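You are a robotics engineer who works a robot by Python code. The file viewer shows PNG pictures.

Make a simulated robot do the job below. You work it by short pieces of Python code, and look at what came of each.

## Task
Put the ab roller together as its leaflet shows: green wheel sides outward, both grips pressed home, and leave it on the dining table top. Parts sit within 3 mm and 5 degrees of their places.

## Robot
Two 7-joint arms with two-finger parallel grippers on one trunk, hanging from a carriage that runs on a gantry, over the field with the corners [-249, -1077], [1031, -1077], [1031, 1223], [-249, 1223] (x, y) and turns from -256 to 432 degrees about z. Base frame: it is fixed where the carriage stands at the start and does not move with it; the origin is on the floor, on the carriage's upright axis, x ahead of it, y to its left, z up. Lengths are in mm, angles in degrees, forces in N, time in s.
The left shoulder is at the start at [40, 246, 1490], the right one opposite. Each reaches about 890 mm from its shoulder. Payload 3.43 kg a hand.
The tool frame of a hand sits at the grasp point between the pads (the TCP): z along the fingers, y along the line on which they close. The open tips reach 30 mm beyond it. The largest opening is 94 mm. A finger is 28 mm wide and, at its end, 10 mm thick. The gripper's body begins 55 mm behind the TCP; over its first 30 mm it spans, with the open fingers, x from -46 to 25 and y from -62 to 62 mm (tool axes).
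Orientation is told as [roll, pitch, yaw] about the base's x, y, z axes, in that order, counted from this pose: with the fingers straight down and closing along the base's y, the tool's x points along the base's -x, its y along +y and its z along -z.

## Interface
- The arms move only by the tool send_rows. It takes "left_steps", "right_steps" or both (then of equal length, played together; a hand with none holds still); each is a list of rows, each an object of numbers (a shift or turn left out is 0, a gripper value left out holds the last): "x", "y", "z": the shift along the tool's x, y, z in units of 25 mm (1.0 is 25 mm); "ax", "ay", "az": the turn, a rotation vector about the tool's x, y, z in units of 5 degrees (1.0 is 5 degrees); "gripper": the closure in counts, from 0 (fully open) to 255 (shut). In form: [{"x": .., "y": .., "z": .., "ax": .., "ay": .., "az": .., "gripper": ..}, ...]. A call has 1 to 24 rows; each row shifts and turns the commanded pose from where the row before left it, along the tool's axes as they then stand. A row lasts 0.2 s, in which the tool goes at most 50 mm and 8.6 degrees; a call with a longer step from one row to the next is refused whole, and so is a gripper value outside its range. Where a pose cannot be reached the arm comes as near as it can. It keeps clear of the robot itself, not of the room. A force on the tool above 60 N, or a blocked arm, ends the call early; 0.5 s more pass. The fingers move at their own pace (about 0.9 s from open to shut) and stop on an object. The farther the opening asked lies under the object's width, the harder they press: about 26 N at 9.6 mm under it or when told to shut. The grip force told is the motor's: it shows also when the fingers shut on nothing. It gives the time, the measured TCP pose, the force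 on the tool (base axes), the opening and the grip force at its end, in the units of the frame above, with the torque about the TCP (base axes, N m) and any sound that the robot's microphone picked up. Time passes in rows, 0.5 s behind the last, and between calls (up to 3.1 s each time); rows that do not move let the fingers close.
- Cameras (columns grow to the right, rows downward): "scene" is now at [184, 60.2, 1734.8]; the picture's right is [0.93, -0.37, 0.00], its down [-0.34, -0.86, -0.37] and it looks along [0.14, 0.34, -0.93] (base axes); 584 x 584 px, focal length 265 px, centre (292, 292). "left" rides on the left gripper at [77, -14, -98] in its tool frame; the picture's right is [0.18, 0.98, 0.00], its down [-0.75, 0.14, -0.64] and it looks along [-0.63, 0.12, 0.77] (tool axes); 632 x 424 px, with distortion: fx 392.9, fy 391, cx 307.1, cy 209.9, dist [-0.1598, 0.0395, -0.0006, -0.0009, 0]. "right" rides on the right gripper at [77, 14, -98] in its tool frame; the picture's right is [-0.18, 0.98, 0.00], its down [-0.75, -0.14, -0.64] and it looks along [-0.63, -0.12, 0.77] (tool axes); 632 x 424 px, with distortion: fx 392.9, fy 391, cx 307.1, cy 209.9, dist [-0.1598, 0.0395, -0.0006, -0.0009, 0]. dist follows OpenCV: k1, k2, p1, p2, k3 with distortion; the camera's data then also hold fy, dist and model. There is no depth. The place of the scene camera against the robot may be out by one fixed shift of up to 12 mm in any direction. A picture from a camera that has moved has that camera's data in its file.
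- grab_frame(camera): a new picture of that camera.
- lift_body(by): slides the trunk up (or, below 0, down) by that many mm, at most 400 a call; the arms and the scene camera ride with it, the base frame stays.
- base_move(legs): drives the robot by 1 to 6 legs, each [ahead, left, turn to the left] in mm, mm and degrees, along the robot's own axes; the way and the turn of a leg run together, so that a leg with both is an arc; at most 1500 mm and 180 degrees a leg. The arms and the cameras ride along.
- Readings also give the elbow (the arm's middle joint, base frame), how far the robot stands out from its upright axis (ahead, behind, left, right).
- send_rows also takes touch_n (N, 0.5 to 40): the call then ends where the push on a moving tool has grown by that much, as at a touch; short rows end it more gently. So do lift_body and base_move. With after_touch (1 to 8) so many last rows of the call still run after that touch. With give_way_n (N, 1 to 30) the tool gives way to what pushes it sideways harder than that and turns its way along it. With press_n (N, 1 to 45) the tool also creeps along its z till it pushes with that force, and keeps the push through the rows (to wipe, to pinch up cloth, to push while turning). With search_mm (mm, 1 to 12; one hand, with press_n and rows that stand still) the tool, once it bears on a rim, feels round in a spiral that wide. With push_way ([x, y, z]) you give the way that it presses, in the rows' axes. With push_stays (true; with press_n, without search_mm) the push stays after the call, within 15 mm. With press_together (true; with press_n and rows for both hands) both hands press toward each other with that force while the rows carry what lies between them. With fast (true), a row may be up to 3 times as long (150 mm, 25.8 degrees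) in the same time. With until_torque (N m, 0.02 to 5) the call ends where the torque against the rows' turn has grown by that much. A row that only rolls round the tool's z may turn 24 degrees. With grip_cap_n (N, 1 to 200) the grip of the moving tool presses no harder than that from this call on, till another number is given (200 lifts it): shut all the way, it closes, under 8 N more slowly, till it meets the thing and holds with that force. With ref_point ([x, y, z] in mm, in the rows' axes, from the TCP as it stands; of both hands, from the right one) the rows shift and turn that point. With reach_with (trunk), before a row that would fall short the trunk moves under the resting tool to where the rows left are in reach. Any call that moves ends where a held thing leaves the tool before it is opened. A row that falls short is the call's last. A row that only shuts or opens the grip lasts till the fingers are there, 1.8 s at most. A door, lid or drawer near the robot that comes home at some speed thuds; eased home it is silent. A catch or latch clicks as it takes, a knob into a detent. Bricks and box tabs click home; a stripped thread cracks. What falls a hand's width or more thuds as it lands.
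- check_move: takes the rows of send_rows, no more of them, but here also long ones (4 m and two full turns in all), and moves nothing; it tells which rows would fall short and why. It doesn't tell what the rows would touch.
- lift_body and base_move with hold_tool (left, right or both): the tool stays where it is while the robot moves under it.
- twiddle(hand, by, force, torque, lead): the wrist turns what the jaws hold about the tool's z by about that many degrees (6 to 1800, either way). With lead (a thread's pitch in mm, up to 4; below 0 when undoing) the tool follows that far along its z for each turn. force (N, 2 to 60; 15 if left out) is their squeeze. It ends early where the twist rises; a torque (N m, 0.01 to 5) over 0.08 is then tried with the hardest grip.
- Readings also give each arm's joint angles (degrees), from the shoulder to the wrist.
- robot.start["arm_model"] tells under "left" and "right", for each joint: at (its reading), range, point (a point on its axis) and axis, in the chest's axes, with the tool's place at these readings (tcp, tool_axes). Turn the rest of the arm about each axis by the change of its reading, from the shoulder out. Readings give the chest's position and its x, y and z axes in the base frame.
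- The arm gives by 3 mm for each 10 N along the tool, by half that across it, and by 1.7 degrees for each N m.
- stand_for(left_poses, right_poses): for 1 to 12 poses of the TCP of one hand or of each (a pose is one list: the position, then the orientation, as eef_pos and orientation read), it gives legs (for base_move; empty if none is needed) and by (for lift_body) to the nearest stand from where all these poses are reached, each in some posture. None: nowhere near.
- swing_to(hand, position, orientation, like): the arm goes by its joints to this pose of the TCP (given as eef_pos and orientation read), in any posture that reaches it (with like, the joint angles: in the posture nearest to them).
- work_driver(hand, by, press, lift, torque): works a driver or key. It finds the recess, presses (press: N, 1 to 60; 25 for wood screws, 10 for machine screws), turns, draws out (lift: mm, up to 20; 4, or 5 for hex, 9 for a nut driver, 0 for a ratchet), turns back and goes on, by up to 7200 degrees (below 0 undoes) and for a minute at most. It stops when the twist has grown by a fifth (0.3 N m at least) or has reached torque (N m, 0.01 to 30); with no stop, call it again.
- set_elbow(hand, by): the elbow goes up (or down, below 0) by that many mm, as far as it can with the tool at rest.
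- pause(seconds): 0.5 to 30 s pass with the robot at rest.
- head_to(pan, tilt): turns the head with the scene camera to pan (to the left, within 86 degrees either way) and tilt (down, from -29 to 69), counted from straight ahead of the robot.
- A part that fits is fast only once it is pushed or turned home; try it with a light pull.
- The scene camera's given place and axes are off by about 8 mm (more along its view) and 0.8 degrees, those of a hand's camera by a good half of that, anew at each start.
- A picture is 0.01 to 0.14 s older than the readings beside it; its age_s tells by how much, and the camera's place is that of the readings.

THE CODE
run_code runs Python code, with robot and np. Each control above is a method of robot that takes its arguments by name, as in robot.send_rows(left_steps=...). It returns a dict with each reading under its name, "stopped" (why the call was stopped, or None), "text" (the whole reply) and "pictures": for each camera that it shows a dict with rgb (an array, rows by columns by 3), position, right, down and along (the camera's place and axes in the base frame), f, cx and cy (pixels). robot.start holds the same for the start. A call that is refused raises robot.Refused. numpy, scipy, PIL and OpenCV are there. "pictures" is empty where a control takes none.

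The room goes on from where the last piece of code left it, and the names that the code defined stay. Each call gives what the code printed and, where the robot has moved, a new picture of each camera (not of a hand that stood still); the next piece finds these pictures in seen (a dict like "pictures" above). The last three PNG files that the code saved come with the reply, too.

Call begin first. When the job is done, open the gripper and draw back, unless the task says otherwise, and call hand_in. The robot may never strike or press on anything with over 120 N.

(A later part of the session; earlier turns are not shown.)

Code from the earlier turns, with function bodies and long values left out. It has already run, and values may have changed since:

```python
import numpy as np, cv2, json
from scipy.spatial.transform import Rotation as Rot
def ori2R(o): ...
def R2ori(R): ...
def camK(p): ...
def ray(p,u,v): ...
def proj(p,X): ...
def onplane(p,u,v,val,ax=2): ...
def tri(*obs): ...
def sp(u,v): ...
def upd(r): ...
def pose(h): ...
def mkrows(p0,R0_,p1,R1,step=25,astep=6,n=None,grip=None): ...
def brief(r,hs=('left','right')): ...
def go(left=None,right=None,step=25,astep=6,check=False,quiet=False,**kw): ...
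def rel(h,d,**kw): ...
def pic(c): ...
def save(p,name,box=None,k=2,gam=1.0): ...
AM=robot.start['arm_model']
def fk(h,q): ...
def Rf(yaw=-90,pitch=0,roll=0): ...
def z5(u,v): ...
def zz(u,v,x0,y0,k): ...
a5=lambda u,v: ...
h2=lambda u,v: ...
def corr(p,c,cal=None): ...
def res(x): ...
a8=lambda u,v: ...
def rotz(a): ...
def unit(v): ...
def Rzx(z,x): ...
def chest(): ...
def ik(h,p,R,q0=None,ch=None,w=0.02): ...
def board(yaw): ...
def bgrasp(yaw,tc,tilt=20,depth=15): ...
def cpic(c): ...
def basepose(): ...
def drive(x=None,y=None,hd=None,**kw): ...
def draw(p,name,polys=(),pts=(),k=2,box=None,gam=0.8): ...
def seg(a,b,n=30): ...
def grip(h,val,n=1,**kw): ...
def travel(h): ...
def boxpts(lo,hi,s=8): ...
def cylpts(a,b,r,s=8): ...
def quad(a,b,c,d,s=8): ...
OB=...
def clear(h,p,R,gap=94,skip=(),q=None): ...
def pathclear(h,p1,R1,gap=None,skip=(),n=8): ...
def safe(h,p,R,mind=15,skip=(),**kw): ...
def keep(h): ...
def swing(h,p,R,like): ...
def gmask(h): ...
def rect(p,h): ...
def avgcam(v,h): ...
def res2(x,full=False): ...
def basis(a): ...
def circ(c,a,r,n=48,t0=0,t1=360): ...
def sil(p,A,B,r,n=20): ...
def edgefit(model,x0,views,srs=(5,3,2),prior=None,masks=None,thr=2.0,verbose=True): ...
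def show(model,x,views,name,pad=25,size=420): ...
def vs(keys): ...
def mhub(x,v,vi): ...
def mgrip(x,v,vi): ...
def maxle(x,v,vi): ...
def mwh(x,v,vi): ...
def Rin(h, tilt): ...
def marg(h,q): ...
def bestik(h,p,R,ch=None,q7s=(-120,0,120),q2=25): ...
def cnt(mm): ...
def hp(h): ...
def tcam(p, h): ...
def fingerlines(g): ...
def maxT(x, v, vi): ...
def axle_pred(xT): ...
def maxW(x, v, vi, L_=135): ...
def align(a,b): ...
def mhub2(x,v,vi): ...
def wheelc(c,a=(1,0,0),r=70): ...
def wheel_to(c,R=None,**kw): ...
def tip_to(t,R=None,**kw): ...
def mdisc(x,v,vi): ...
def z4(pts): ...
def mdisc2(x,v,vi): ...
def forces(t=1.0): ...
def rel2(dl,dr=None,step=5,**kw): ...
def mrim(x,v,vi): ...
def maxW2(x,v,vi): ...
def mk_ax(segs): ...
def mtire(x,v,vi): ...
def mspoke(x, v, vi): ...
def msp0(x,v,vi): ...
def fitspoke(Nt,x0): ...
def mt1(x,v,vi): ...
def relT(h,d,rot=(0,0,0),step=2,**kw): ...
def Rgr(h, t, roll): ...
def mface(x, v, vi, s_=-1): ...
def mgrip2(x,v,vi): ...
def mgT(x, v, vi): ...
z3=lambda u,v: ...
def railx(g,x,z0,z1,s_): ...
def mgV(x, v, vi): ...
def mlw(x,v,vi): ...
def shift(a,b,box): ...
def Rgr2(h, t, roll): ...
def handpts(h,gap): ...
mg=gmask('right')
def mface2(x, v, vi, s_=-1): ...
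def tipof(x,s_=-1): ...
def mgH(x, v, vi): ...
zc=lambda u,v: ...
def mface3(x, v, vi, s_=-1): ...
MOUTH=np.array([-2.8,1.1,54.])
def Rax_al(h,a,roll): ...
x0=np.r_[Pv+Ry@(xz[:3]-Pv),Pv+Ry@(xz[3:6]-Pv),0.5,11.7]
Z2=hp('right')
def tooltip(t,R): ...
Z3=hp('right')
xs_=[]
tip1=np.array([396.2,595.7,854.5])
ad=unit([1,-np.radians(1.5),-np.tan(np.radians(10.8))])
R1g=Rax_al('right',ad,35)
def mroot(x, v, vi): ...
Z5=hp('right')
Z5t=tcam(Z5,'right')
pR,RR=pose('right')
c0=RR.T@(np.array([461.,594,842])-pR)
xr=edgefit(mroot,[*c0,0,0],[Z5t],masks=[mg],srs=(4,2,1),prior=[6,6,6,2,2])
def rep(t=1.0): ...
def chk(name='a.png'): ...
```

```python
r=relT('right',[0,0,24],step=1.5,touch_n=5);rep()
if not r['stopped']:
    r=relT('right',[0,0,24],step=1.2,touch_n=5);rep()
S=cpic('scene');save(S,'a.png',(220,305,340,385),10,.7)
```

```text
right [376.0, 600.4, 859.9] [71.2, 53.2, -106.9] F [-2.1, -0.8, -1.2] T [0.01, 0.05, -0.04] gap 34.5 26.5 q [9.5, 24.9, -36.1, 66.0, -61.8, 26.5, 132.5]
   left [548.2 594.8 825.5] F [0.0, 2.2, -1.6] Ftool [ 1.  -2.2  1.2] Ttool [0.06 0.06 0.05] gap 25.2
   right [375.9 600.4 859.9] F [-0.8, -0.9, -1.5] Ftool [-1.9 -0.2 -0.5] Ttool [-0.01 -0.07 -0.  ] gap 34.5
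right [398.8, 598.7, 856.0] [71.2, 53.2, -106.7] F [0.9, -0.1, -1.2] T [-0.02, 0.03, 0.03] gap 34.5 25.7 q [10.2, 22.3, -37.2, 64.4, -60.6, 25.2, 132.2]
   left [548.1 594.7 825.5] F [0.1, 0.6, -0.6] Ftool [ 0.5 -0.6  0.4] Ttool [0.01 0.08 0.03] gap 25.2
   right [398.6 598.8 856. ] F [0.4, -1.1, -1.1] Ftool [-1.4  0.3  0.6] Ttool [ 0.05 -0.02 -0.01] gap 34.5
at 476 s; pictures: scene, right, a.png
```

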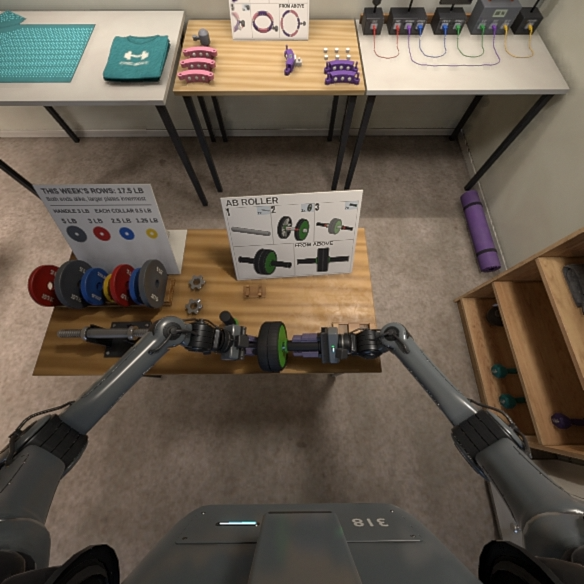

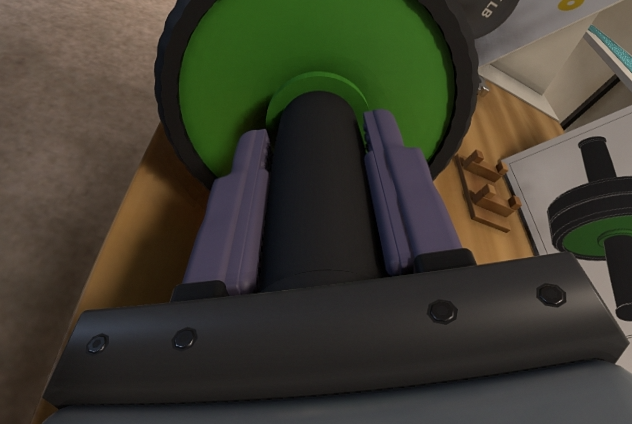

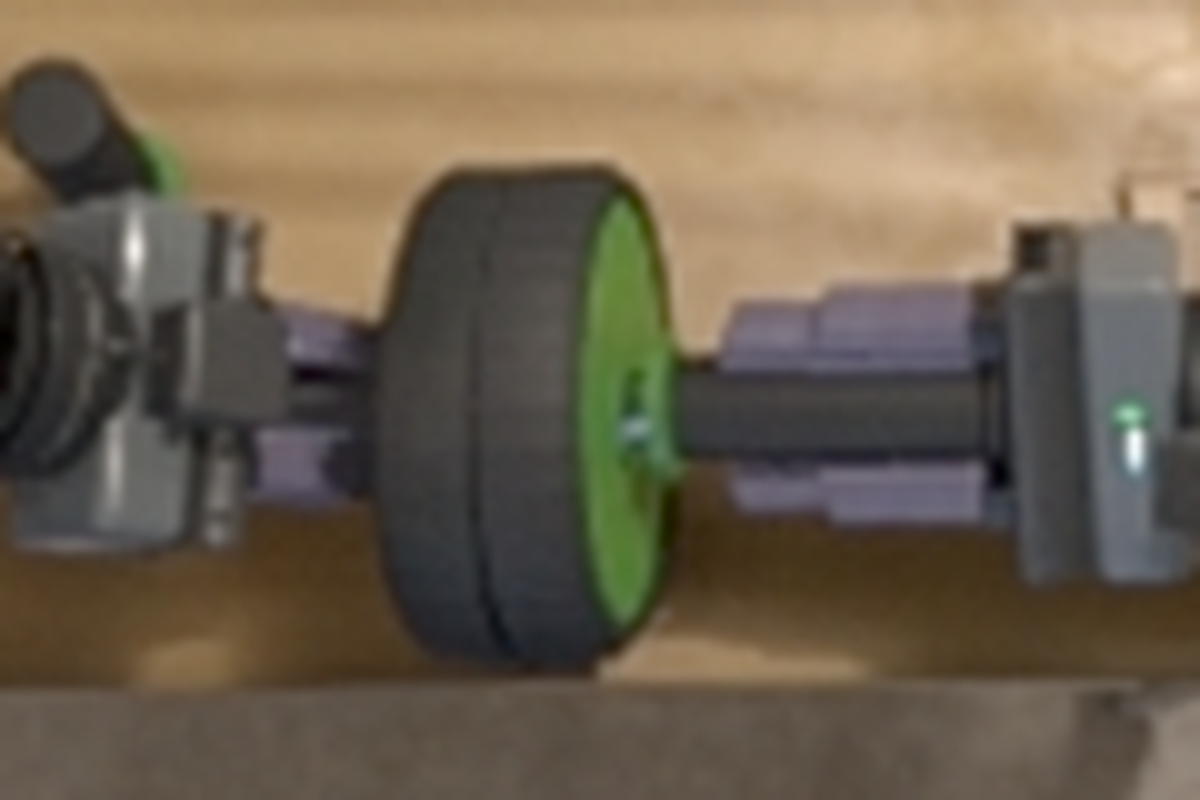

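```python
Y4=pic('left')
r=relT('right',[0,0,10],step=0.6,touch_n=6);rep()
Y5=pic('left');print(shift(Y4,Y5,(270,145,365,230)))
```

```text
right [402.0, 597.7, 854.2] [71.3, 53.2, -106.6] F [-0.2, -0.9, -1.0] T [0.03, -0.04, 0.03] gap 34.5 25.7 q [10.4, 21.8, -37.4, 63.8, -60.5, 25.2, 132.0]
  !! stopped in row 10 (right hand): the force on the tool changed by as much as was asked; the commanded pose now lies on the row's line, as far along as the tool got ['heard: snap', "stopped in row 10 (right hand): the force on the tool changed by as much as was asked; the commanded pose now lies on the row's line, as far along as the tool got"]
   left [550.9 596.7 826.6] F [0.2, 0.5, -3.1] Ftool [ 2.2 -0.5  2.2] Ttool [0.01 0.1  0.04] gap 25.2
   right [402.8 597.9 855.5] F [0.1, -0.7, -1.9] Ftool [-1.9 -0.5  0.5] Ttool [ 0.05 -0.04  0.  ] gap 34.5
[-0.01  0.  ]
at 480 s; pictures: scene, right
```

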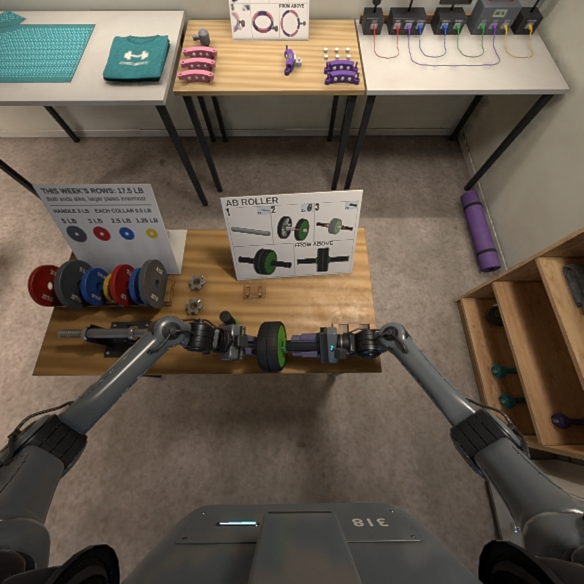

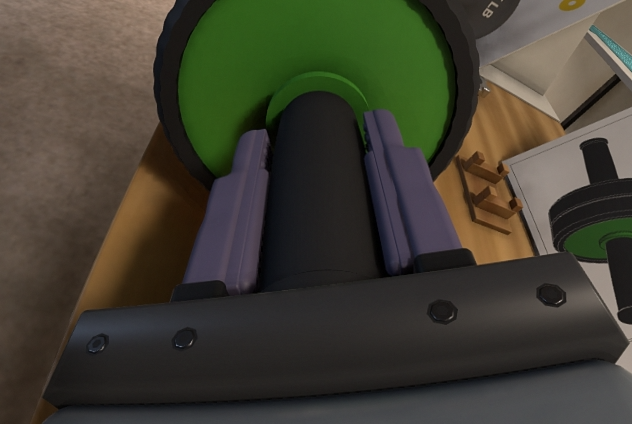

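```python
def outer(Zt,x0):
    def m(x,v,vi): return [circ(x[:3],[np.radians(x[3]),np.radians(x[4]),1],61.9,200)]
    return edgefit(m,x0,[Zt],masks=[mg],srs=(4,2,1),prior=[6,6,6,.5,.5],verbose=False)
def wsize():
    Z=pic('right');g=Z['rgb'].astype(float);gr=(g[...,1]-0.5*(g[...,0]+g[...,2])>18)&(g[...,1]>g[...,0]*1.3)
    row=gr[60:90,140:500];return round(float(np.mean([np.ptp(np.nonzero(r_)[0]) for r_ in row])),1)
print('w',wsize())
r=relT('right',[0,0,9],step=0.6,touch_n=14);print('w',wsize());rep()
Y6=pic('left');print(shift(Y4,Y6,(270,145,365,230)))
r=relT('right',[0,0,-9],step=0.6,touch_n=None or 20);print('w',wsize());rep()
Y7=pic('left');print(shift(Y4,Y7,(270,145,365,230)))
```

```text
w 269.1
right [406.4, 597.6, 853.4] [72.0, 53.3, -106.4] F [-0.5, -0.1, -1.6] T [0.01, -0.06, -0.04] gap 34.5 25.8 q [10.6, 21.3, -37.5, 63.2, -60.5, 25.4, 131.7]
  !! stopped in row 15 (right hand): the force on the tool changed by as much as was asked; the commanded pose now lies on the row's line, as far along as the tool got ["stopped in row 15 (right hand): the force on the tool changed by as much as was asked; the commanded pose now lies on the row's line, as far along as the tool got"]
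w 270.6
   left [555.3 594.3 825.5] F [-1.2, -0.1, -0.7] Ftool [-0.4  0.1  1.3] Ttool [0.04 0.02 0.03] gap 25.2
   right [406.5 597.6 853.4] F [0.8, -0.8, -0.2] Ftool [-0.5  0.6  0.8] Ttool [-0.06 -0.02  0.  ] gap 34.5
[-0.1   0.26]
right [402.8, 598.2, 855.1] [71.4, 53.2, -106.9] F [10.0, -1.7, -2.5] T [-0.04, -0.05, -0.12] gap 34.5 26.1 q [9.8, 21.9, -36.8, 64.5, -60.4, 24.9, 132.1]
w 270.4
   left [549.  595.2 825.5] F [-10.4, 2.0, 0.0] Ftool [-7.8 -1.7  7. ] Ttool [0.   0.03 0.12] gap 25.2
   right [402.7 598.2 855.1] F [9.7, -1.3, -3.0] Ftool [-1.5  0.2 10.1] Ttool [-0.18 -0.06  0.01] gap 34.5
[-0.08  0.26]
at 489 s; pictures: scene
```

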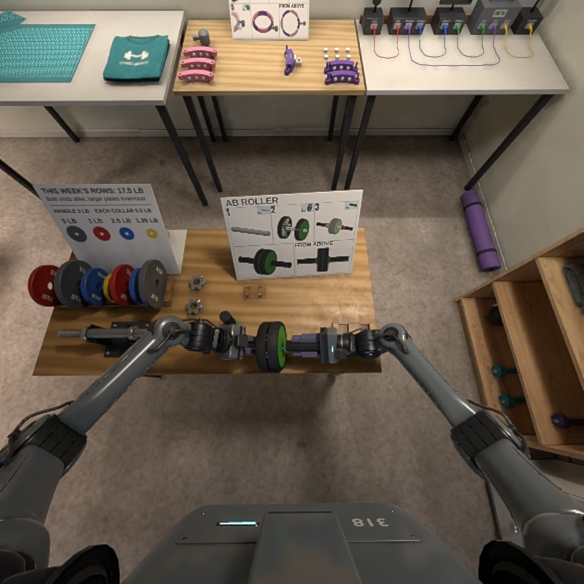

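```python
import inspect
print(OB.keys())
print(forces(0.6))
```

```text
dict_keys(['table', 'leaflet', 'sign', 'plates', 'bar', 'collars', 'g2', 'rack', 'cradle', 'wA'])
   left [549.0, 595.2, 825.5] F [-10.5, 2.0, 1.0] T [-0.04, -0.03, -0.07] gap 25.2
   right [402.7, 598.2, 855.1] F [10.8, -1.8, -3.7] T [0.01, -0.03, -0.17] gap 34.5
{'stopped': None, 'text': 'time: 489.5\nleft_eef_pos: [549.0, 595.2, 825.5]\nleft_orientation: [0.4, -42.1, 178.1]\nleft_contact_force: [-10.5, 2.0, 1.0]\nleft_mean force: [-10.76, 1.87, -0.34]\nleft_ft_torque: [-0.04, -0.03, -0.07]\nleft_finger_gap: 25.2\nleft_grasp_force: 26.0\nleft_joint angles: [12.0, 36.6, -43.9, 85.2, -55.3, -7.8, 4.6]\nleft_elbow: [863.0, 821.7, 1131.6]\nright_eef_pos: [402.7, 598.2, 855.1]\nright_orientation: [71.4, 53.2, -106.9]\nright_contact_force: [10.8, -1.8, -3.7]\nright_mean force: [10.82, -1.86, -3.1]\nright_ft_torque: [0.01, -0.03, -0.17]\nright_finger_gap: 34.5\nright_grasp_force: 26.6\nright_joint angles: [9.9, 21.9, -36.8, 64.5, -60.4, 24.9, 132.1]\nright_elbow: [72.4, 826.2, 1094.5]\ntrunk travel left (down, up): [-640.0, 141.0]\nrobot x, y, heading: [427.3, 947.4, -90.2]\nstands out: [397.0, 94.0, 515.0, 436.0]\nchest position: [429.4, 943.1, 1406.2]\nchest axes: [[-0.0025, -1.0, -0.0002], [1.0, -0.0025, 0.0], [0.0, -0.0002, 1.0]]\nhead pan, tilt: [0.0, 68.8]\nstops so far: 1', 'time': 489.5, 'left_eef_pos': [549.0, 595.2, 825.5], 'left_orientation': [0.4, -42.1, 178.1], 'left_contact_force': [-10.5, 2.0, 1.0], 'left_mean force': [-10.76, 1.87, -0.34], 'left_ft_torque': [-0.04, -0.03, -0.07], 'left_finger_gap': 25.2, 'left_grasp_force': 26.0, 'left_joint angles': [12.0, 36.6, -43.9, 85.2, -55.3, -7.8, 4.6], 'left_elbow': [863.0, 821.7, 1131.6], 'right_eef_pos': [402.7, 598.2, 855.1], 'right_orientation':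 [71.4, 53.2, -106.9], 'right_contact_force': [10.8, -1.8, -3.7], 'right_mean force': [10.82, -1.86, -3.1], 'right_ft_torque': [0.01, -0.03, -0.17], 'right_finger_gap': 34.5, 'right_grasp_force': 26.6, 'right_joint angles': [9.9, 21.9, -36.8, 64.5, -60.4, 24.9, 132.1], 'right_elbow': [72.4, 826.2, 1094.5], 'trunk travel left (down, up)': [-640.0, 141.0], 'robot x, y, heading': [427.3, 947.4, -90.2], 'stands out': [397.0, 94.0, 515.0, 436.0], 'chest position': [429.4, 943.1, 1406.2], 'chest axes': [[-0.0025, -1.0, -0.0002], [1.0, -0.0025, 0.0], [0.0, -0.0002, 1.0]], 'head pan, tilt': [0.0, 68.8], 'stops so far': 1, 'pictures': {}}
at 490 s; pictures: scene
```

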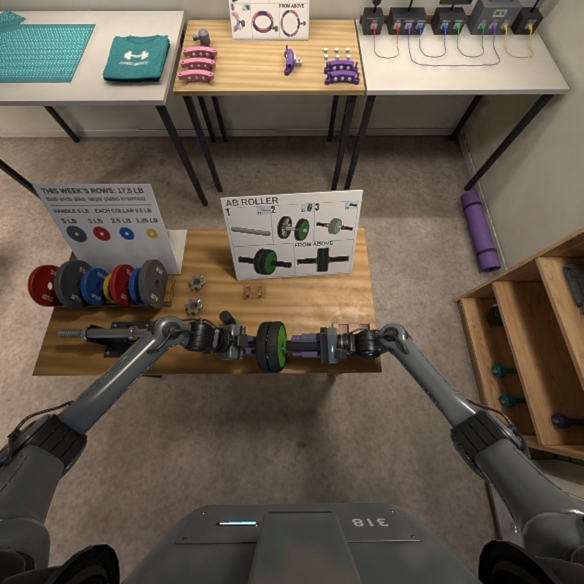

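```python
relT('right',[0,0,4.5],step=1.5);rep(0.8)
p=cpic('scene');save(p,'s.png',box=(190,290,400,400),k=5)
for k,v in OB.items(): print(k,v)
```

```text
right [404.1, 598.0, 855.4] [71.6, 53.2, -106.5] F [6.6, -1.5, -2.0] T [-0.01, -0.23, -0.11] gap 34.5 26.5 q [10.3, 21.6, -37.2, 63.6, -60.6, 25.3, 131.8]
   left [551.6 595.3 826.7] F [-7.1, 0.7, -2.2] Ftool [-3.8 -0.5  6.4] Ttool [0.02 0.19 0.03] gap 25.2
   right [404.1 598.2 855.6] F [6.4, -0.6, -0.4] Ftool [0.4 0.8 6.4] Ttool [-0.08  0.    0.04] gap 34.5
table [[ 142.    117.    762.  ]
 [ 152.12  117.    762.  ]
 [ 162.23  117.    762.  ]
 ...
 [1244.77  660.    762.  ]
 [1254.88  660.    762.  ]
 [1265.    660.    762.  ]]
leaflet [[ 210.89  313.72  763.7 ]
 [ 219.06  314.34  763.7 ]
 [ 227.23  314.97  763.7 ]
 ...
 [ 621.61  191.71 1025.83]
 [ 629.69  192.26 1025.83]
 [ 637.77  192.8  1025.83]]
sign [[ 842.    313.    762.  ]
 [ 850.33  313.    762.  ]
 [ 858.65  313.    762.  ]
 ...
 [1183.35  153.   1043.  ]
 [1191.67  153.   1043.  ]
 [1200.    153.   1043.  ]]
plates [[ 868.    323.22  893.07]
 [ 868.    319.34  886.03]
 [ 868.    316.16  878.63]
 ...
 [1250.    470.    781.  ]
 [1250.    470.    790.5 ]
 [1250.    470.    800.  ]]
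bar [[850.   510.   762.  ]
 [850.   510.   770.43]
 [850.   510.   778.86]
 ...
 [900.   566.81 865.8 ]
 [900.   567.04 873.79]
 [900.   560.24 878.  ]]
collars [[725.   290.   762.  ]
 [725.   290.   771.33]
 [725.   290.   780.67]
 ...
 [800.   430.   771.33]
 [800.   430.   780.67]
 [800.   430.   790.  ]]
g2 [[622.17 515.56 762.  ]
 [619.93 509.72 762.  ]
 [619.82 503.47 762.  ]
 ...
 [643.77 516.59 868.  ]
 [637.8  518.3  868.  ]
 [631.78 516.79 868.  ]]
rack [[162.   508.   762.  ]
 [162.   508.   770.  ]
 [162.   514.12 762.  ]
 ...
 [297.   600.   783.5 ]
 [297.   600.   790.25]
 [297.   600.   797.  ]]
cradle [[528. 368. 762.]
 [528. 368. 769.]
 [528. 368. 776.]
 ...
 [606. 410. 776.]
 [606. 410. 783.]
 [606. 410. 790.]]
wA [[452.99 532.36 880.43]
 [452.29 529.5  875.17]
 [451.56 527.07 869.69]
 ...
 [514.74 545.17 885.54]
 [514.15 541.08 881.15]
 [513.52 537.37 876.43]]
at 491 s; pictures: scene, s.png
```

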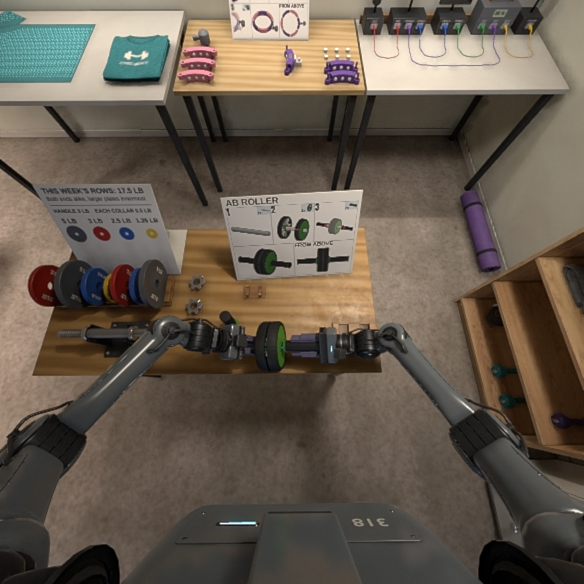

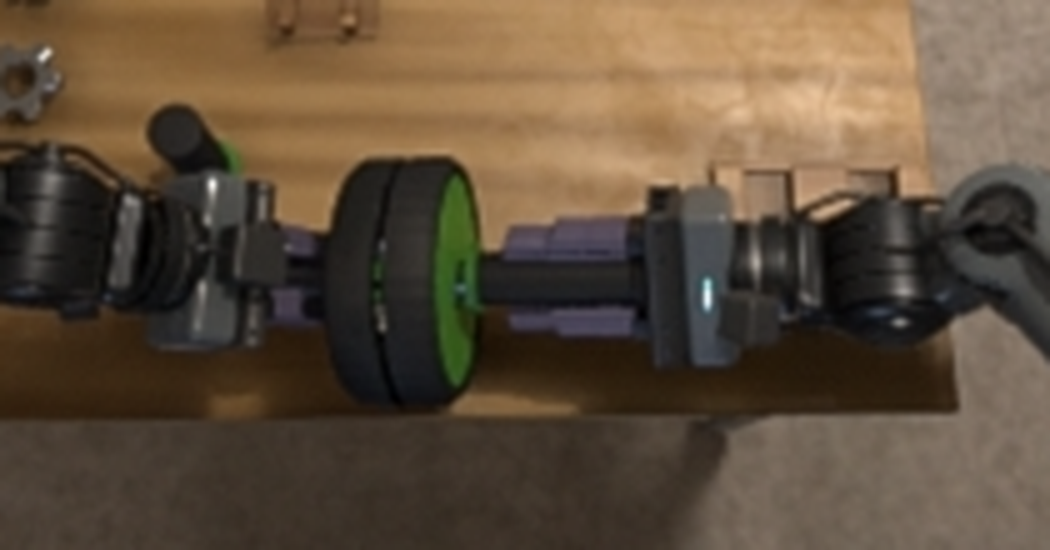

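```python
relT('right',[0,0,6],step=1.5);rep(0.8)
print(ad, R1g)
save(pic('right'),'r.png',k=1.5,gam=0.7);save(pic('left'),'l.png',k=1.5,gam=0.7)
```

```text
right [405.5, 597.8, 853.8] [71.8, 53.2, -106.6] F [-1.1, -0.7, 1.7] T [0.02, -0.23, -0.04] gap 34.5 26.2 q [10.5, 21.2, -37.3, 63.3, -60.4, 25.2, 131.7]
   left [555.4 594.5 827. ] F [0.6, 1.0, -2.4] Ftool [ 2.  -1.   1.4] Ttool [0.06 0.12 0.11] gap 25.2
   right [405.5 597.8 853.7] F [-1.3, -0.5, 1.7] Ftool [ 0.9  1.3 -1.6] Ttool [-0.21  0.17 -0.03] gap 34.5
[ 0.98 -0.03 -0.19] [[ 0.17  0.09  0.98]
 [ 0.57 -0.82 -0.03]
 [ 0.8   0.56 -0.19]]
at 493 s; pictures: scene, left, r.png, l.png
```

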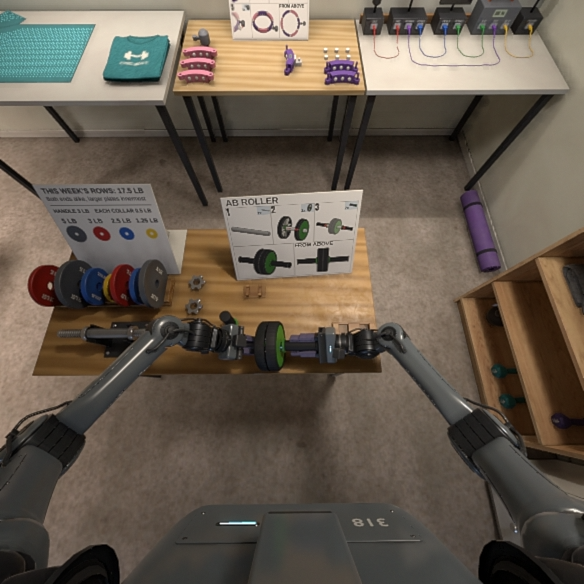

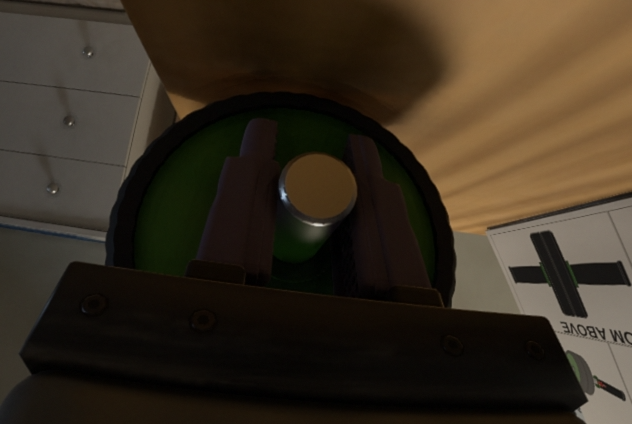

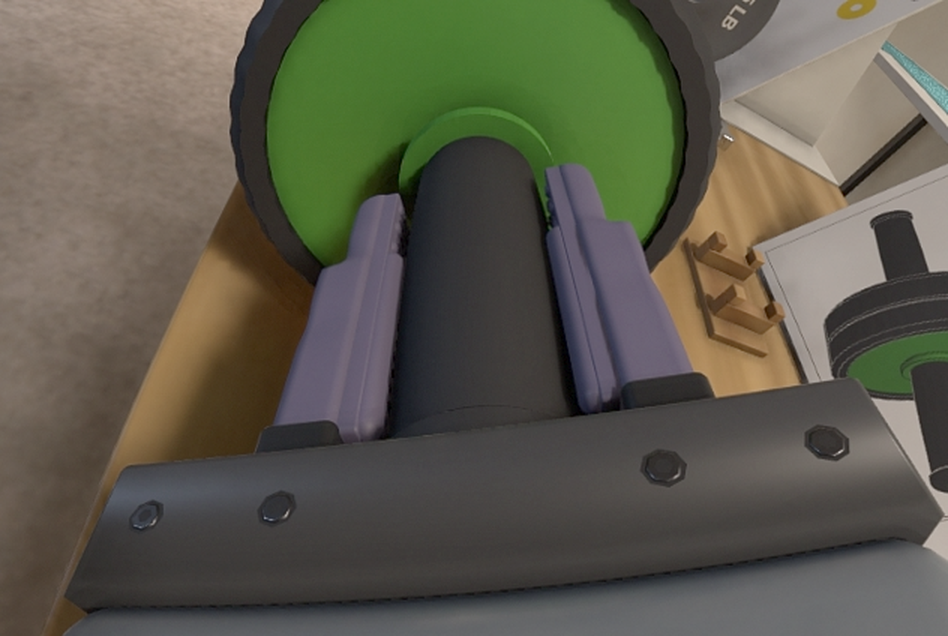

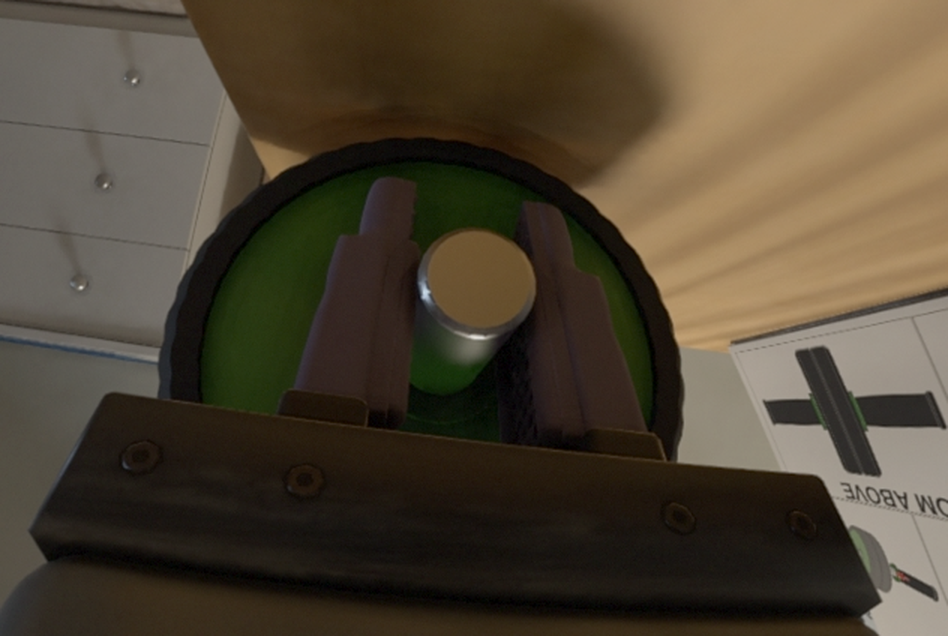

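```python
pl,Rl=pose('left');pr,Rr=pose('right');print(Rl.round(2));print(Rr.round(2))
print(clear('left',pl,Rl,gap=25))
print(AM['left']['range'])
c,Rc=chest()
for dx in (0,-70):
  ch=(c+[dx,0,0],Rc)
  for z in (900,940,980):
    for roll in (35,60,90):
        R=Rax_al('right',[1,0,0],roll);q,e,pts=ik('right',[330,590,z],R,ch=ch)
        print('R',dx,z,roll,q,e,{k:round(v) for k,v in clear('right',np.array([330,590,z]),R,gap=35,skip=('wA',)).items()})
    for roll in (0,35,60,90):
        R=Rax_al('left',[-1,0,0],roll);q,e,pts=ik('left',[570,590,z],R,q0=[-10,22,37,64,60,25,-132],ch=ch)
        print('  L',dx,z,roll,q,e,{k:round(v) for k,v in clear('left',np.array([570,590,z]),R,gap=35,skip=('wA','g2')).items()})
```

```text
[[ 0.75 -0.03 -0.67]
 [-0.02 -1.    0.02]
 [-0.67  0.   -0.75]]
[[ 0.17  0.08  0.98]
 [ 0.57 -0.82 -0.03]
 [ 0.8   0.57 -0.19]]
{('table', 'fing'): np.float64(33.20817009181379), ('table', 'cam'): np.float64(59.6042334388808), ('g2', 'fing'): np.float64(47.58450818546288), ('g2', 'body'): np.float64(8.126501436991498), ('wA', 'fing'): np.float64(18.996923290211996), ('wA', 'body'): np.float64(38.601293131520386)}
[[-66.0, 170.0], [-23.0, 147.0], [-147.0, 147.0], [2.0, 144.0], [-84.0, 84.0], [-115.0, 115.0], [-172.0, 172.0]]
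R 0 900 35 [ 15.  28. -39.  60. -71.  43. 127.] 0.0 {('rack', 'body'): 43}
R 0 900 60 [ 16.  31. -45.  63. -64.  48. 107.] 0.0 {('rack', 'body'): 35}
R 0 900 90 [ 18.  35. -53.  66. -53.  52.  85.] 0.0 {('rack', 'body'): 41}
  L 0 900 0 [  28.   45.  -82.   72.  -13.   63. -157.] 0.0 {('bar', 'body'): 2}
  L 0 900 35 [  37.   45. -102.   72.   19.   62. -170.] 0.0 {('bar', 'body'): 2}
  L 0 900 60 [  44.   39. -124.   65.   54.   57. -170.] 0.1 {('bar', 'body'): 2}
  L 0 900 90 [  36.   28. -124.   40.   82.   61. -170.] 17.9 {('bar', 'body'): 2}
R 0 940 35 [  9.  31. -30.  73. -71.  38. 135.] 0.0 {}
R 0 940 60 [ 10.  33. -35.  75. -65.  41. 113.] 0.0 {}
R 0 940 90 [ 12.  37. -43.  77. -56.  45.  89.] 0.0 {}
  L 0 940 0 [  23.   49.  -68.   81.  -26.   57. -163.] 0.0 {('bar', 'body'): 2}
  L 0 940 35 [  41.   50. -104.   82.   17.   58. -170.] 0.0 {('bar', 'body'): 2}
  L 0 940 60 [  54.   42. -135.   76.   56.   51. -170.] 0.1 {('bar', 'body'): 4}
  L 0 940 90 [  45.   31. -133.   51.   82.   56. -170.] 32.9 {('bar', 'body'): 4}
R 0 980 35 [  5.  32. -24.  84. -70.  35. 143.] 0.0 {}
R 0 980 60 [  6.  35. -29.  85. -65.  37. 120.] 0.0 {}
R 0 980 90 [  8.  39. -35.  86. -57.  41.  94.] 0.0 {}
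  L 0 980 0 [  17.   52.  -56.   89.  -34.   53. -164.] 0.0 {('bar', 'body'): 39}
  L 0 980 35 [  45.   56. -105.   91.   15.   55. -170.] 0.0 {('bar', 'body'): 39}
  L 0 980 60 [  64.   43. -144.   85.   59.   46. -170.] 0.1 {('bar', 'body'): 39}
  L 0 980 90 [  55.   34. -142.   62.   82.   52. -170.] 44.8 {('bar', 'body'): 39}
R -70 900 35 [ 13.  22. -37.  62. -67.  36. 130.] 0.0 {('rack', 'body'): 43}
R -70 900 60 [ 14.  24. -43.  65. -60.  40. 110.] 0.0 {('rack', 'body'): 35}
R -70 900 90 [ 16.  28. -51.  67. -51.  44.  87.] 0.0 {('rack', 'body'): 41}
  L -70 900 0 [  32.   50.  -91.   68.    2.   72. -147.] 0.0 {('bar', 'body'): 2}
  L -70 900 35 [  35.   49. -100.   67.   21.   71. -168.] 0.0 {('bar', 'body'): 2}
  L -70 900 60 [  38.   45. -113.   60.   51.   69. -170.] 0.0 {('bar', 'body'): 2}
  L -70 900 90 [  33.   35. -114.   41.   82.   70. -170.] 4.2 {('bar', 'body'): 2}
R -70 940 35 [  8.  24. -31.  75. -66.  31. 138.] 0.0 {}
R -70 940 60 [ 10.  27. -36.  76. -61.  34. 116.] 0.0 {}
R -70 940 90 [ 12.  30. -43.  78. -53.  38.  91.] 0.0 {}
  L -70 940 0 [  28.   55.  -78.   78.  -17.   67. -158.] 0.0 {('bar', 'body'): 2}
  L -70 940 35 [  39.   55. -101.   78.   16.   67. -170.] 0.0 {('bar', 'body'): 2}
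  L -70 940 60 [  48.   50. -123.   72.   52.   63. -170.] 0.1 {('bar', 'body'): 4}
  L -70 940 90 [  41.   40. -123.   52.   82.   66. -170.] 18.3 {('bar', 'body'): 4}
R -70 980 35 [  5.  25. -27.  85. -65.  28. 145.] 0.0 {}
R -70 980 60 [  7.  28. -32.  86. -60.  30. 123.] 0.0 {}
R -70 980 90 [  9.  32. -38.  87. -54.  33.  96.] 0.0 {}
  L -70 980 0 [  22.   59.  -64.   85.  -29.   63. -162.] 0.0 {('bar', 'body'): 39}
  L -70 980 35 [  43.   61. -102.   87.   14.   64. -170.] 0.0 {('bar', 'body'): 39}
  L -70 980 60 [  58.   53. -134.   81.   54.   58. -170.] 0.1 {('bar', 'body'): 39}
  L -70 980 90 [  50.   43. -132.   61.   82.   62. -170.] 29.6 {('bar', 'body'): 39}
at 493 s; pictures: none, as the robot has not moved
```

```python
for dx in (0,-70):
  ch=(c+[dx,0,0],Rc)
  for z in (940,970,1000):
    for roll in (0,35,60,90,135,180):
        R=Rax_al('left',[-1,0,0],roll);q,e,pts=ik('left',[560,590,z],R,q0=[10,22,-37,64,-60,25,165-roll],ch=ch)
        print('  L',dx,z,roll,q,e,{k:round(v) for k,v in clear('left',np.array([560,590,z]),R,gap=35,skip=('wA','g2')).items()})
print(ik('left',[637.6,506.3,811],Rf(-90,0)))
print(ik('left',[637.6,506.3,900],Rf(-90,0)))
for yaw in (-90,-135,180,135,90,0,-45):
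    print(yaw,ik('left',[637.6,506.3,811],Rf(yaw,0))[:2],ik('left',[637.6,506.3,900],Rf(yaw,0))[:2],{k:round(v) for k,v in clear('left',np.array([637.6,506.3,811]),Rf(yaw,0),gap=62,skip=('wA','g2')).items()})
```

```text
L 0 940 0 [  9.  34. -30.  71. -73.  41. 168.] 0.0 {('bar', 'body'): 2}
  L 0 940 35 [  9.  34. -30.  71. -73.  41. 133.] 0.0 {('bar', 'body'): 2}
  L 0 940 60 [  9.  34. -30.  71. -73.  41. 108.] 0.0 {('bar', 'body'): 4}
  L 0 940 90 [  9.  34. -30.  71. -73.  41.  78.] 0.0 {('bar', 'body'): 4}
  L 0 940 135 [  9.  34. -30.  71. -73.  41.  33.] 0.0 {('bar', 'body'): 3}
  L 0 940 180 [  9.  34. -30.  71. -73.  41. -12.] 0.0 {('bar', 'body'): 2}
  L 0 970 0 [  5.  30. -17.  77. -80.  33. 170.] 0.0 {('bar', 'body'): 29}
  L 0 970 35 [  6.  35. -25.  80. -72.  39. 139.] 0.0 {('bar', 'body'): 29}
  L 0 970 60 [  6.  35. -25.  80. -72.  39. 114.] 0.0 {('bar', 'body'): 29}
  L 0 970 90 [  6.  35. -25.  80. -72.  39.  84.] 0.0 {('bar', 'body'): 29}
  L 0 970 135 [  6.  35. -25.  80. -72.  39.  39.] 0.0 {('bar', 'body'): 29}
  L 0 970 180 [  6.  35. -25.  80. -72.  39.  -6.] 0.0 {('bar', 'body'): 29}
  L 0 1000 0 [  4.  30. -15.  80. -82.  34. 170.] 14.2 {('bar', 'body'): 58}
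  L 0 1000 35 [  3.  36. -20.  87. -72.  37. 145.] 0.0 {('bar', 'body'): 58}
  L 0 1000 60 [  3.  36. -20.  87. -72.  37. 120.] 0.0 {('bar', 'body'): 58}
  L 0 1000 90 [  3.  36. -20.  87. -72.  37.  90.] 0.0 {('bar', 'body'): 58}
  L 0 1000 135 [  3.  36. -20.  87. -72.  37.  45.] 0.0 {('bar', 'body'): 58}
  L 0 1000 180 [  3.  36. -20.  87. -72.  37.  -0.] 0.0 {('bar', 'body'): 58}
  L -70 940 0 [ 14.  40. -35.  63. -80.  51. 160.] 0.0 {('bar', 'body'): 2}
  L -70 940 35 [ 14.  40. -35.  63. -80.  51. 125.] 0.0 {('bar', 'body'): 2}
  L -70 940 60 [ 14.  40. -35.  63. -80.  51. 100.] 0.0 {('bar', 'body'): 4}
  L -70 940 90 [ 14.  40. -35.  63. -80.  51.  70.] 0.0 {('bar', 'body'): 4}
  L -70 940 135 [ 14.  40. -35.  63. -80.  51.  25.] 0.0 {('bar', 'body'): 3}
  L -70 940 180 [ 14.  40. -35.  63. -80.  51. -20.] 0.0 {('bar', 'body'): 2}
  L -70 970 0 [  9.  41. -27.  73. -79.  47. 167.] 0.0 {('bar', 'body'): 29}
  L -70 970 35 [  9.  41. -27.  73. -79.  47. 132.] 0.0 {('bar', 'body'): 29}
  L -70 970 60 [  9.  41. -27.  73. -79.  47. 107.] 0.0 {('bar', 'body'): 29}
  L -70 970 90 [  9.  41. -27.  73. -79.  47.  77.] 0.0 {('bar', 'body'): 29}
  L -70 970 135 [  9.  41. -27.  73. -79.  47.  32.] 0.0 {('bar', 'body'): 29}
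  L -70 970 180 [  9.  41. -27.  73. -79.  47. -13.] 0.0 {('bar', 'body'): 29}
  L -70 1000 0 [  5.  40. -18.  79. -82.  43. 170.] 2.9 {('bar', 'body'): 58}
  L -70 1000 35 [  5.  43. -21.  81. -78.  45. 138.] 0.0 {('bar', 'body'): 58}
  L -70 1000 60 [  5.  43. -21.  81. -78.  45. 113.] 0.0 {('bar', 'body'): 58}
  L -70 1000 90 [  5.  43. -21.  81. -78.  45.  83.] 0.0 {('bar', 'body'): 58}
  L -70 1000 135 [  5.  43. -21.  81. -78.  45.  38.] 0.0 {('bar', 'body'): 58}
  L -70 1000 180 [  5.  43. -21.  81. -78.  45.  -7.] 0.0 {('bar', 'body'): 58}
(array([  5.,   4.,  -3.,  80., -36., -83.,  39.]), 0.0, array([[ 602.4 ,  902.57, 1406.18],
       [ 675.4 ,  902.38, 1406.17],
       [ 682.69,  894.32, 1305.09],
       [ 697.83,  844.28, 1071.72],
       [ 686.65,  566.28, 1011.1 ],
       [ 637.6 ,  506.3 , 1000.99],
       [ 637.6 ,  506.3 ,  945.99]]))
(array([ 43.,  36., -64.,  87., -82., -36., 130.]), 0.0, array([[ 602.4 ,  902.57, 1406.18],
       [ 675.4 ,  902.38, 1406.17],
       [ 734.94,  845.98, 1346.09],
       [ 851.04,  693.1 , 1203.46],
       [ 672.71,  476.86, 1153.3 ],
       [ 637.63,  506.3 , 1089.98],
       [ 637.62,  506.3 , 1034.98]]))
-90 (array([  5.,   4.,  -3.,  80., -36., -83.,  39.]), 0.0) (array([ 43.,  36., -64.,  87., -82., -36., 130.]), 0.0) {('table', 'fing'): 19}
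-135 (array([ 25.,  25., -41.,  71., -70., -53.,  55.]), 0.0) (array([ 43.,  36., -64.,  87., -82., -36.,  85.]), 0.0) {('table', 'fing'): 19}
180 (array([ 31.,  29., -54.,  72., -69., -44.,  18.]), 0.0) (array([ 43.,  36., -64.,  87., -82., -36.,  40.]), 0.0) {('table', 'fing'): 19, ('bar', 'cam'): 42, ('cradle', 'fing'): 53}
135 (array([ 37.,  31., -65.,  73., -66., -38., -22.]), 0.0) (array([ 43.,  36., -64.,  87., -82., -36.,  -5.]), 0.0) {('table', 'fing'): 19, ('cradle', 'fing'): 55}
90 (array([ 43.,  32., -75.,  74., -64., -32., -62.]), 0.0) (array([ 44.,  36., -65.,  87., -81., -35., -50.]), 0.0) {('table', 'fing'): 19}
0 (array([  56.,   32.,  -98.,   76.,  -56.,  -21., -141.]), 0.0) (array([  52.,   38.,  -78.,   89.,  -76.,  -29., -136.]), 0.0) {('table', 'fing'): 19, ('cradle', 'fing'): 53}
-45 (array([  2.,   1.,  -5.,  82.,  -9., -84.,  58.]), 0.0) (array([  1.,  -1.,  -4.,  98.,  -4., -98.,  53.]), 0.0) {('table', 'fing'): 19, ('cradle', 'fing'): 55}
at 493 s; pictures: none, as the robot has not moved
```

```python
def rigid(dp,Rw=np.eye(3),piv=None,step=5,astep=1.0,**kw):
    (pl,Rl),(pr,Rr)=pose('left'),pose('right')
    piv=pr if piv is None else np.array(piv,float);dp=np.array(dp,float)
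    return go(left=(piv+Rw@(pl-piv)+dp,Rw@Rl),right=(piv+Rw@(pr-piv)+dp,Rw@Rr),step=step,astep=astep,**kw)
rigid([-8,3,25],step=3);rep(0.8)
save(pic('right'),'r.png',k=1.2,gam=0.7);save(pic('left'),'l.png',k=1.2,gam=0.7)
```

```text
left [546.3, 598.6, 850.3] [0.3, -41.7, 178.2] F [0.4, 1.2, -3.5] T [-0.02, -0.06, -0.08] gap 25.2 26.2 q [11.5, 38.2, -42.7, 90.8, -56.8, -9.7, 8.7]
right [399.1, 601.5, 877.8] [71.7, 53.2, -106.8] F [-1.1, -1.3, -0.7] T [-0.03, -0.13, -0.15] gap 34.5 26.0 q [7.0, 23.7, -33.7, 71.9, -60.9, 22.3, 135.7]
   left [546.4 596.8 850.9] F [2.2, 2.0, -3.9] Ftool [ 4.2 -2.1  1.5] Ttool [ 0.06 -0.15  0.06] gap 25.2
   right [398.4 601.8 878. ] F [-1.7, -2.3, -1.7] Ftool [-3.   0.8 -1.3] Ttool [-0.31  0.15 -0.06] gap 34.5
at 496 s; pictures: scene, right, left, r.png, l.png
```

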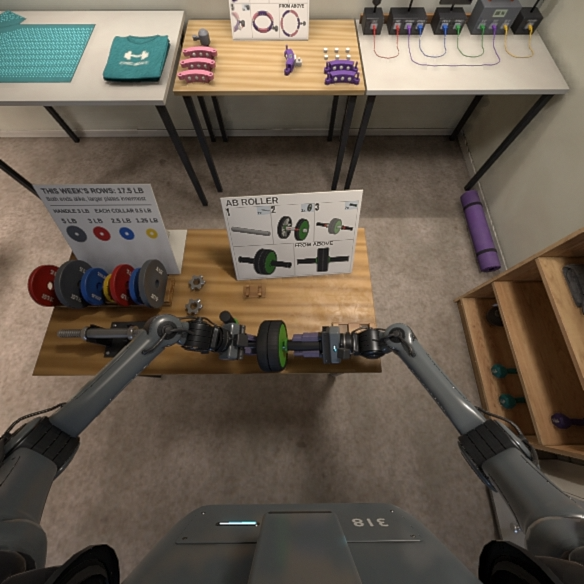

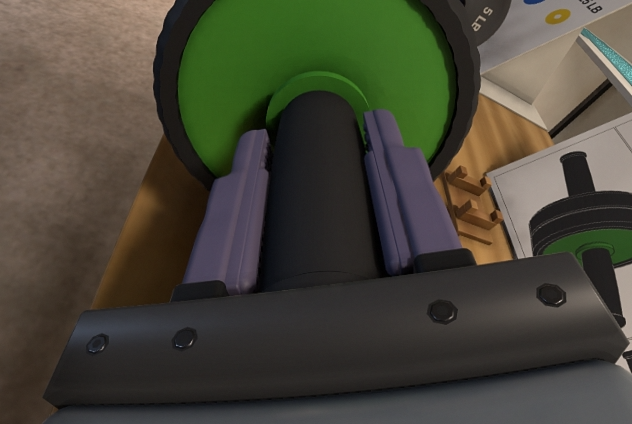

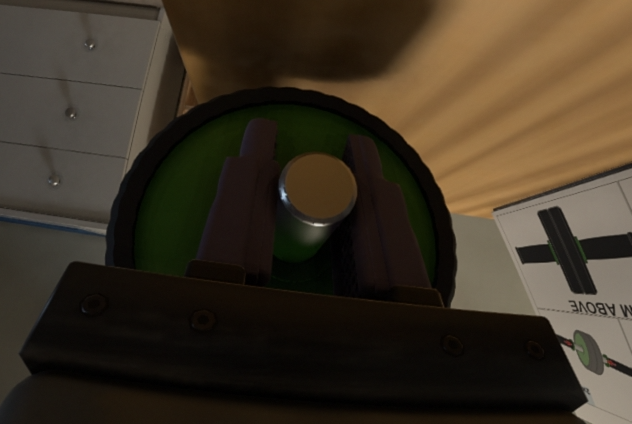

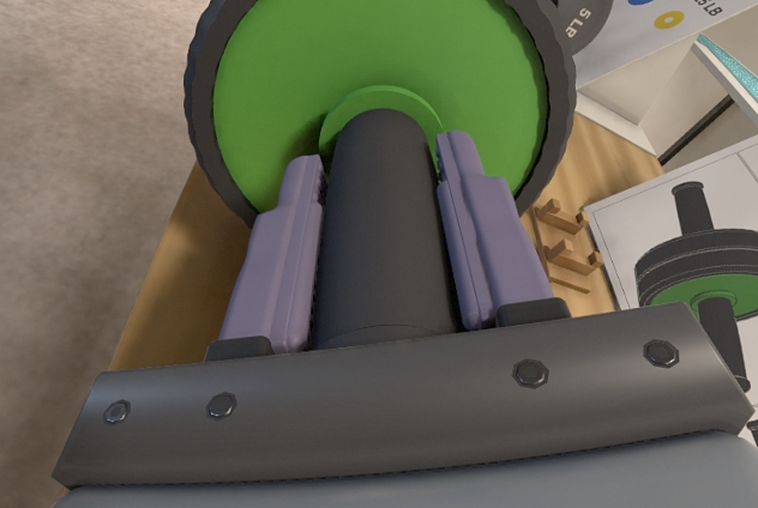

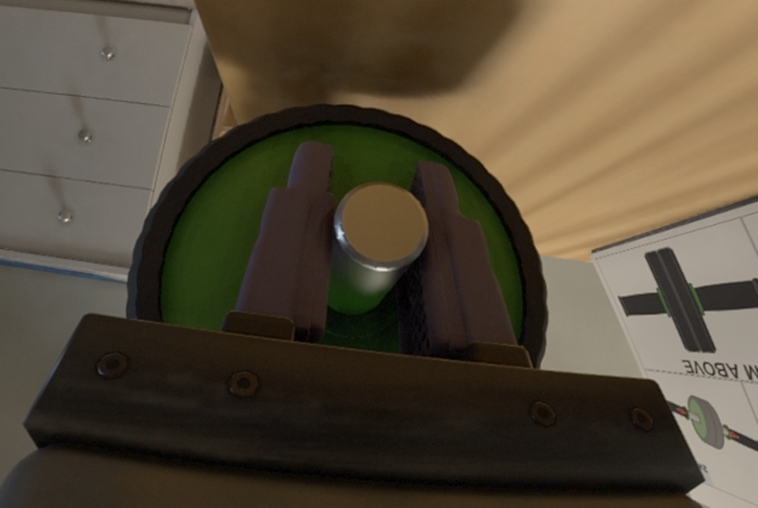

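```python
pr,Rr=pose('right')
a=Rr[:,2];b=unit([1,0,0.02]);ax=np.cross(a,b);Rw=Rot.from_rotvec(unit(ax)*np.arccos(a@b)).as_matrix()
dp=np.array([-35,-5,15.])
pl,Rl=pose('left')
print(pathclear('left',pr+Rw@(pl-pr)+dp,Rw@Rl,skip=('wA',)),pathclear('right',pr+dp,Rw@Rr,skip=('wA',)))
rigid(dp,Rw,check=True)
```

```text
{('g2', 'body'): 32} {('rack', 'body'): 32}
every row is in reach
at 496 s; pictures: scene
```

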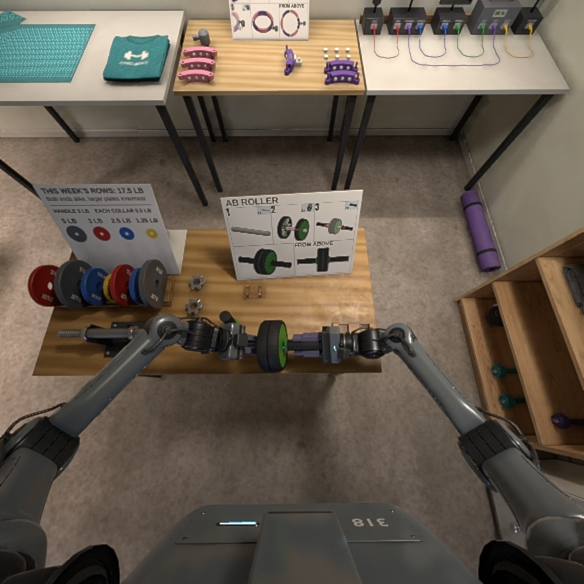

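```python
rigid(dp,Rw,step=3,astep=0.6);rep(0.8)
print(pose('right')[1].round(2))
PR0=pic('right');PL0=pic('left')
p=cpic('scene');save(p,'s.png',box=(190,290,400,400),k=5)
```

```text
left [513.9, 597.7, 898.8] [0.3, -29.9, -179.7] F [0.5, 2.2, -2.3] T [0.01, -0.08, -0.22] gap 25.2 26.2 q [16.5, 35.6, -45.4, 102.8, -65.0, -28.8, 27.3]
right [364.6, 595.0, 893.4] [91.5, 54.7, -88.5] F [-0.9, -2.5, -1.6] T [0.03, -0.02, -0.13] gap 34.5 25.8 q [14.2, 24.6, -38.8, 58.6, -70.0, 41.5, 126.1]
   left [514.  597.6 898.9] F [0.2, 3.0, -3.3] Ftool [ 1.8 -3.   2.7] Ttool [ 0.09 -0.    0.18] gap 25.2
   right [364.7 595.1 893.4] F [-0.3, -2.3, -2.0] Ftool [-3.   0.7 -0.3] Ttool [-0.22 -0.06  0.01] gap 34.5
[[-0.01 -0.01  1.  ]
 [ 0.57 -0.82 -0.  ]
 [ 0.82  0.57  0.02]]
at 502 s; pictures: scene, right, left, s.png
```

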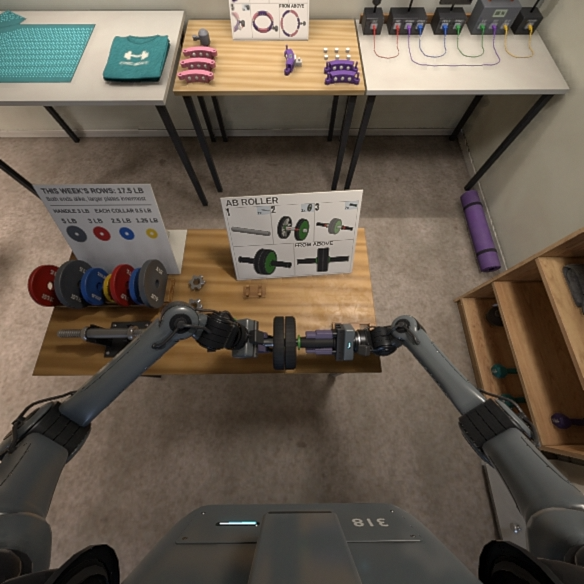

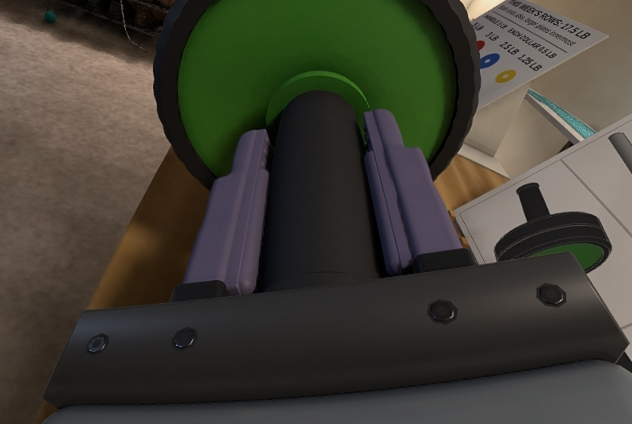

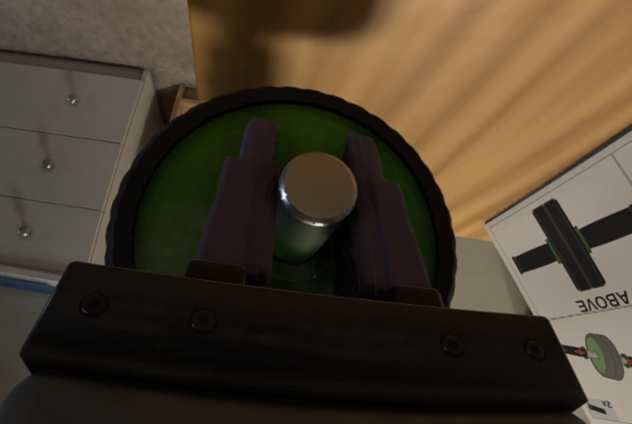

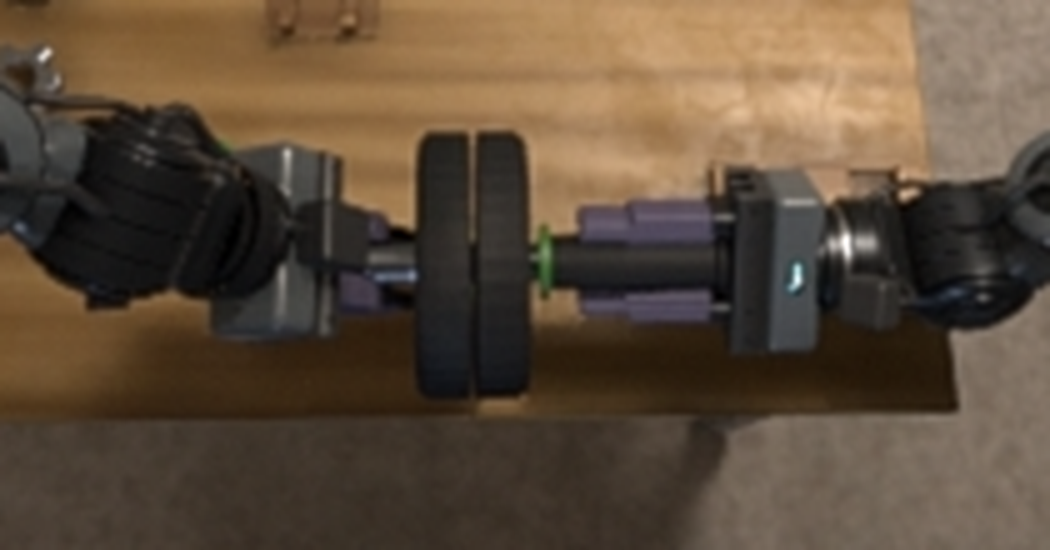

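```python
grip('left',cnt(33),n=3);rep(1.5)
PR1=pic('right');PL1=pic('left')
print(shift(PR0,PR1,(150,0,480,130)))
save(PR1,'r.png',k=1.2,gam=0.7);save(PL1,'l.png',k=1.2,gam=0.7)
```

```text
left [513.8, 597.3, 899.2] [0.3, -29.9, -179.7] F [-0.3, -0.1, 0.0] T [-0.03, -0.01, 0.02] gap 33.3 0.1 q [16.6, 35.6, -45.4, 102.8, -65.1, -28.8, 27.4]
   left [513.9 597.2 899.2] F [-0.1, -0.4, -0.3] Ftool [0.1 0.4 0.3] Ttool [ 0.03  0.   -0.01] gap 33.3
   right [363.7 595.  892.4] F [1.3, -0.2, -4.5] Ftool [-3.8 -2.4  1.3] Ttool [ 0.25 -0.27 -0.02] gap 34.5
[2.48 7.16]
at 504 s; pictures: scene, left, r.png, l.png
```

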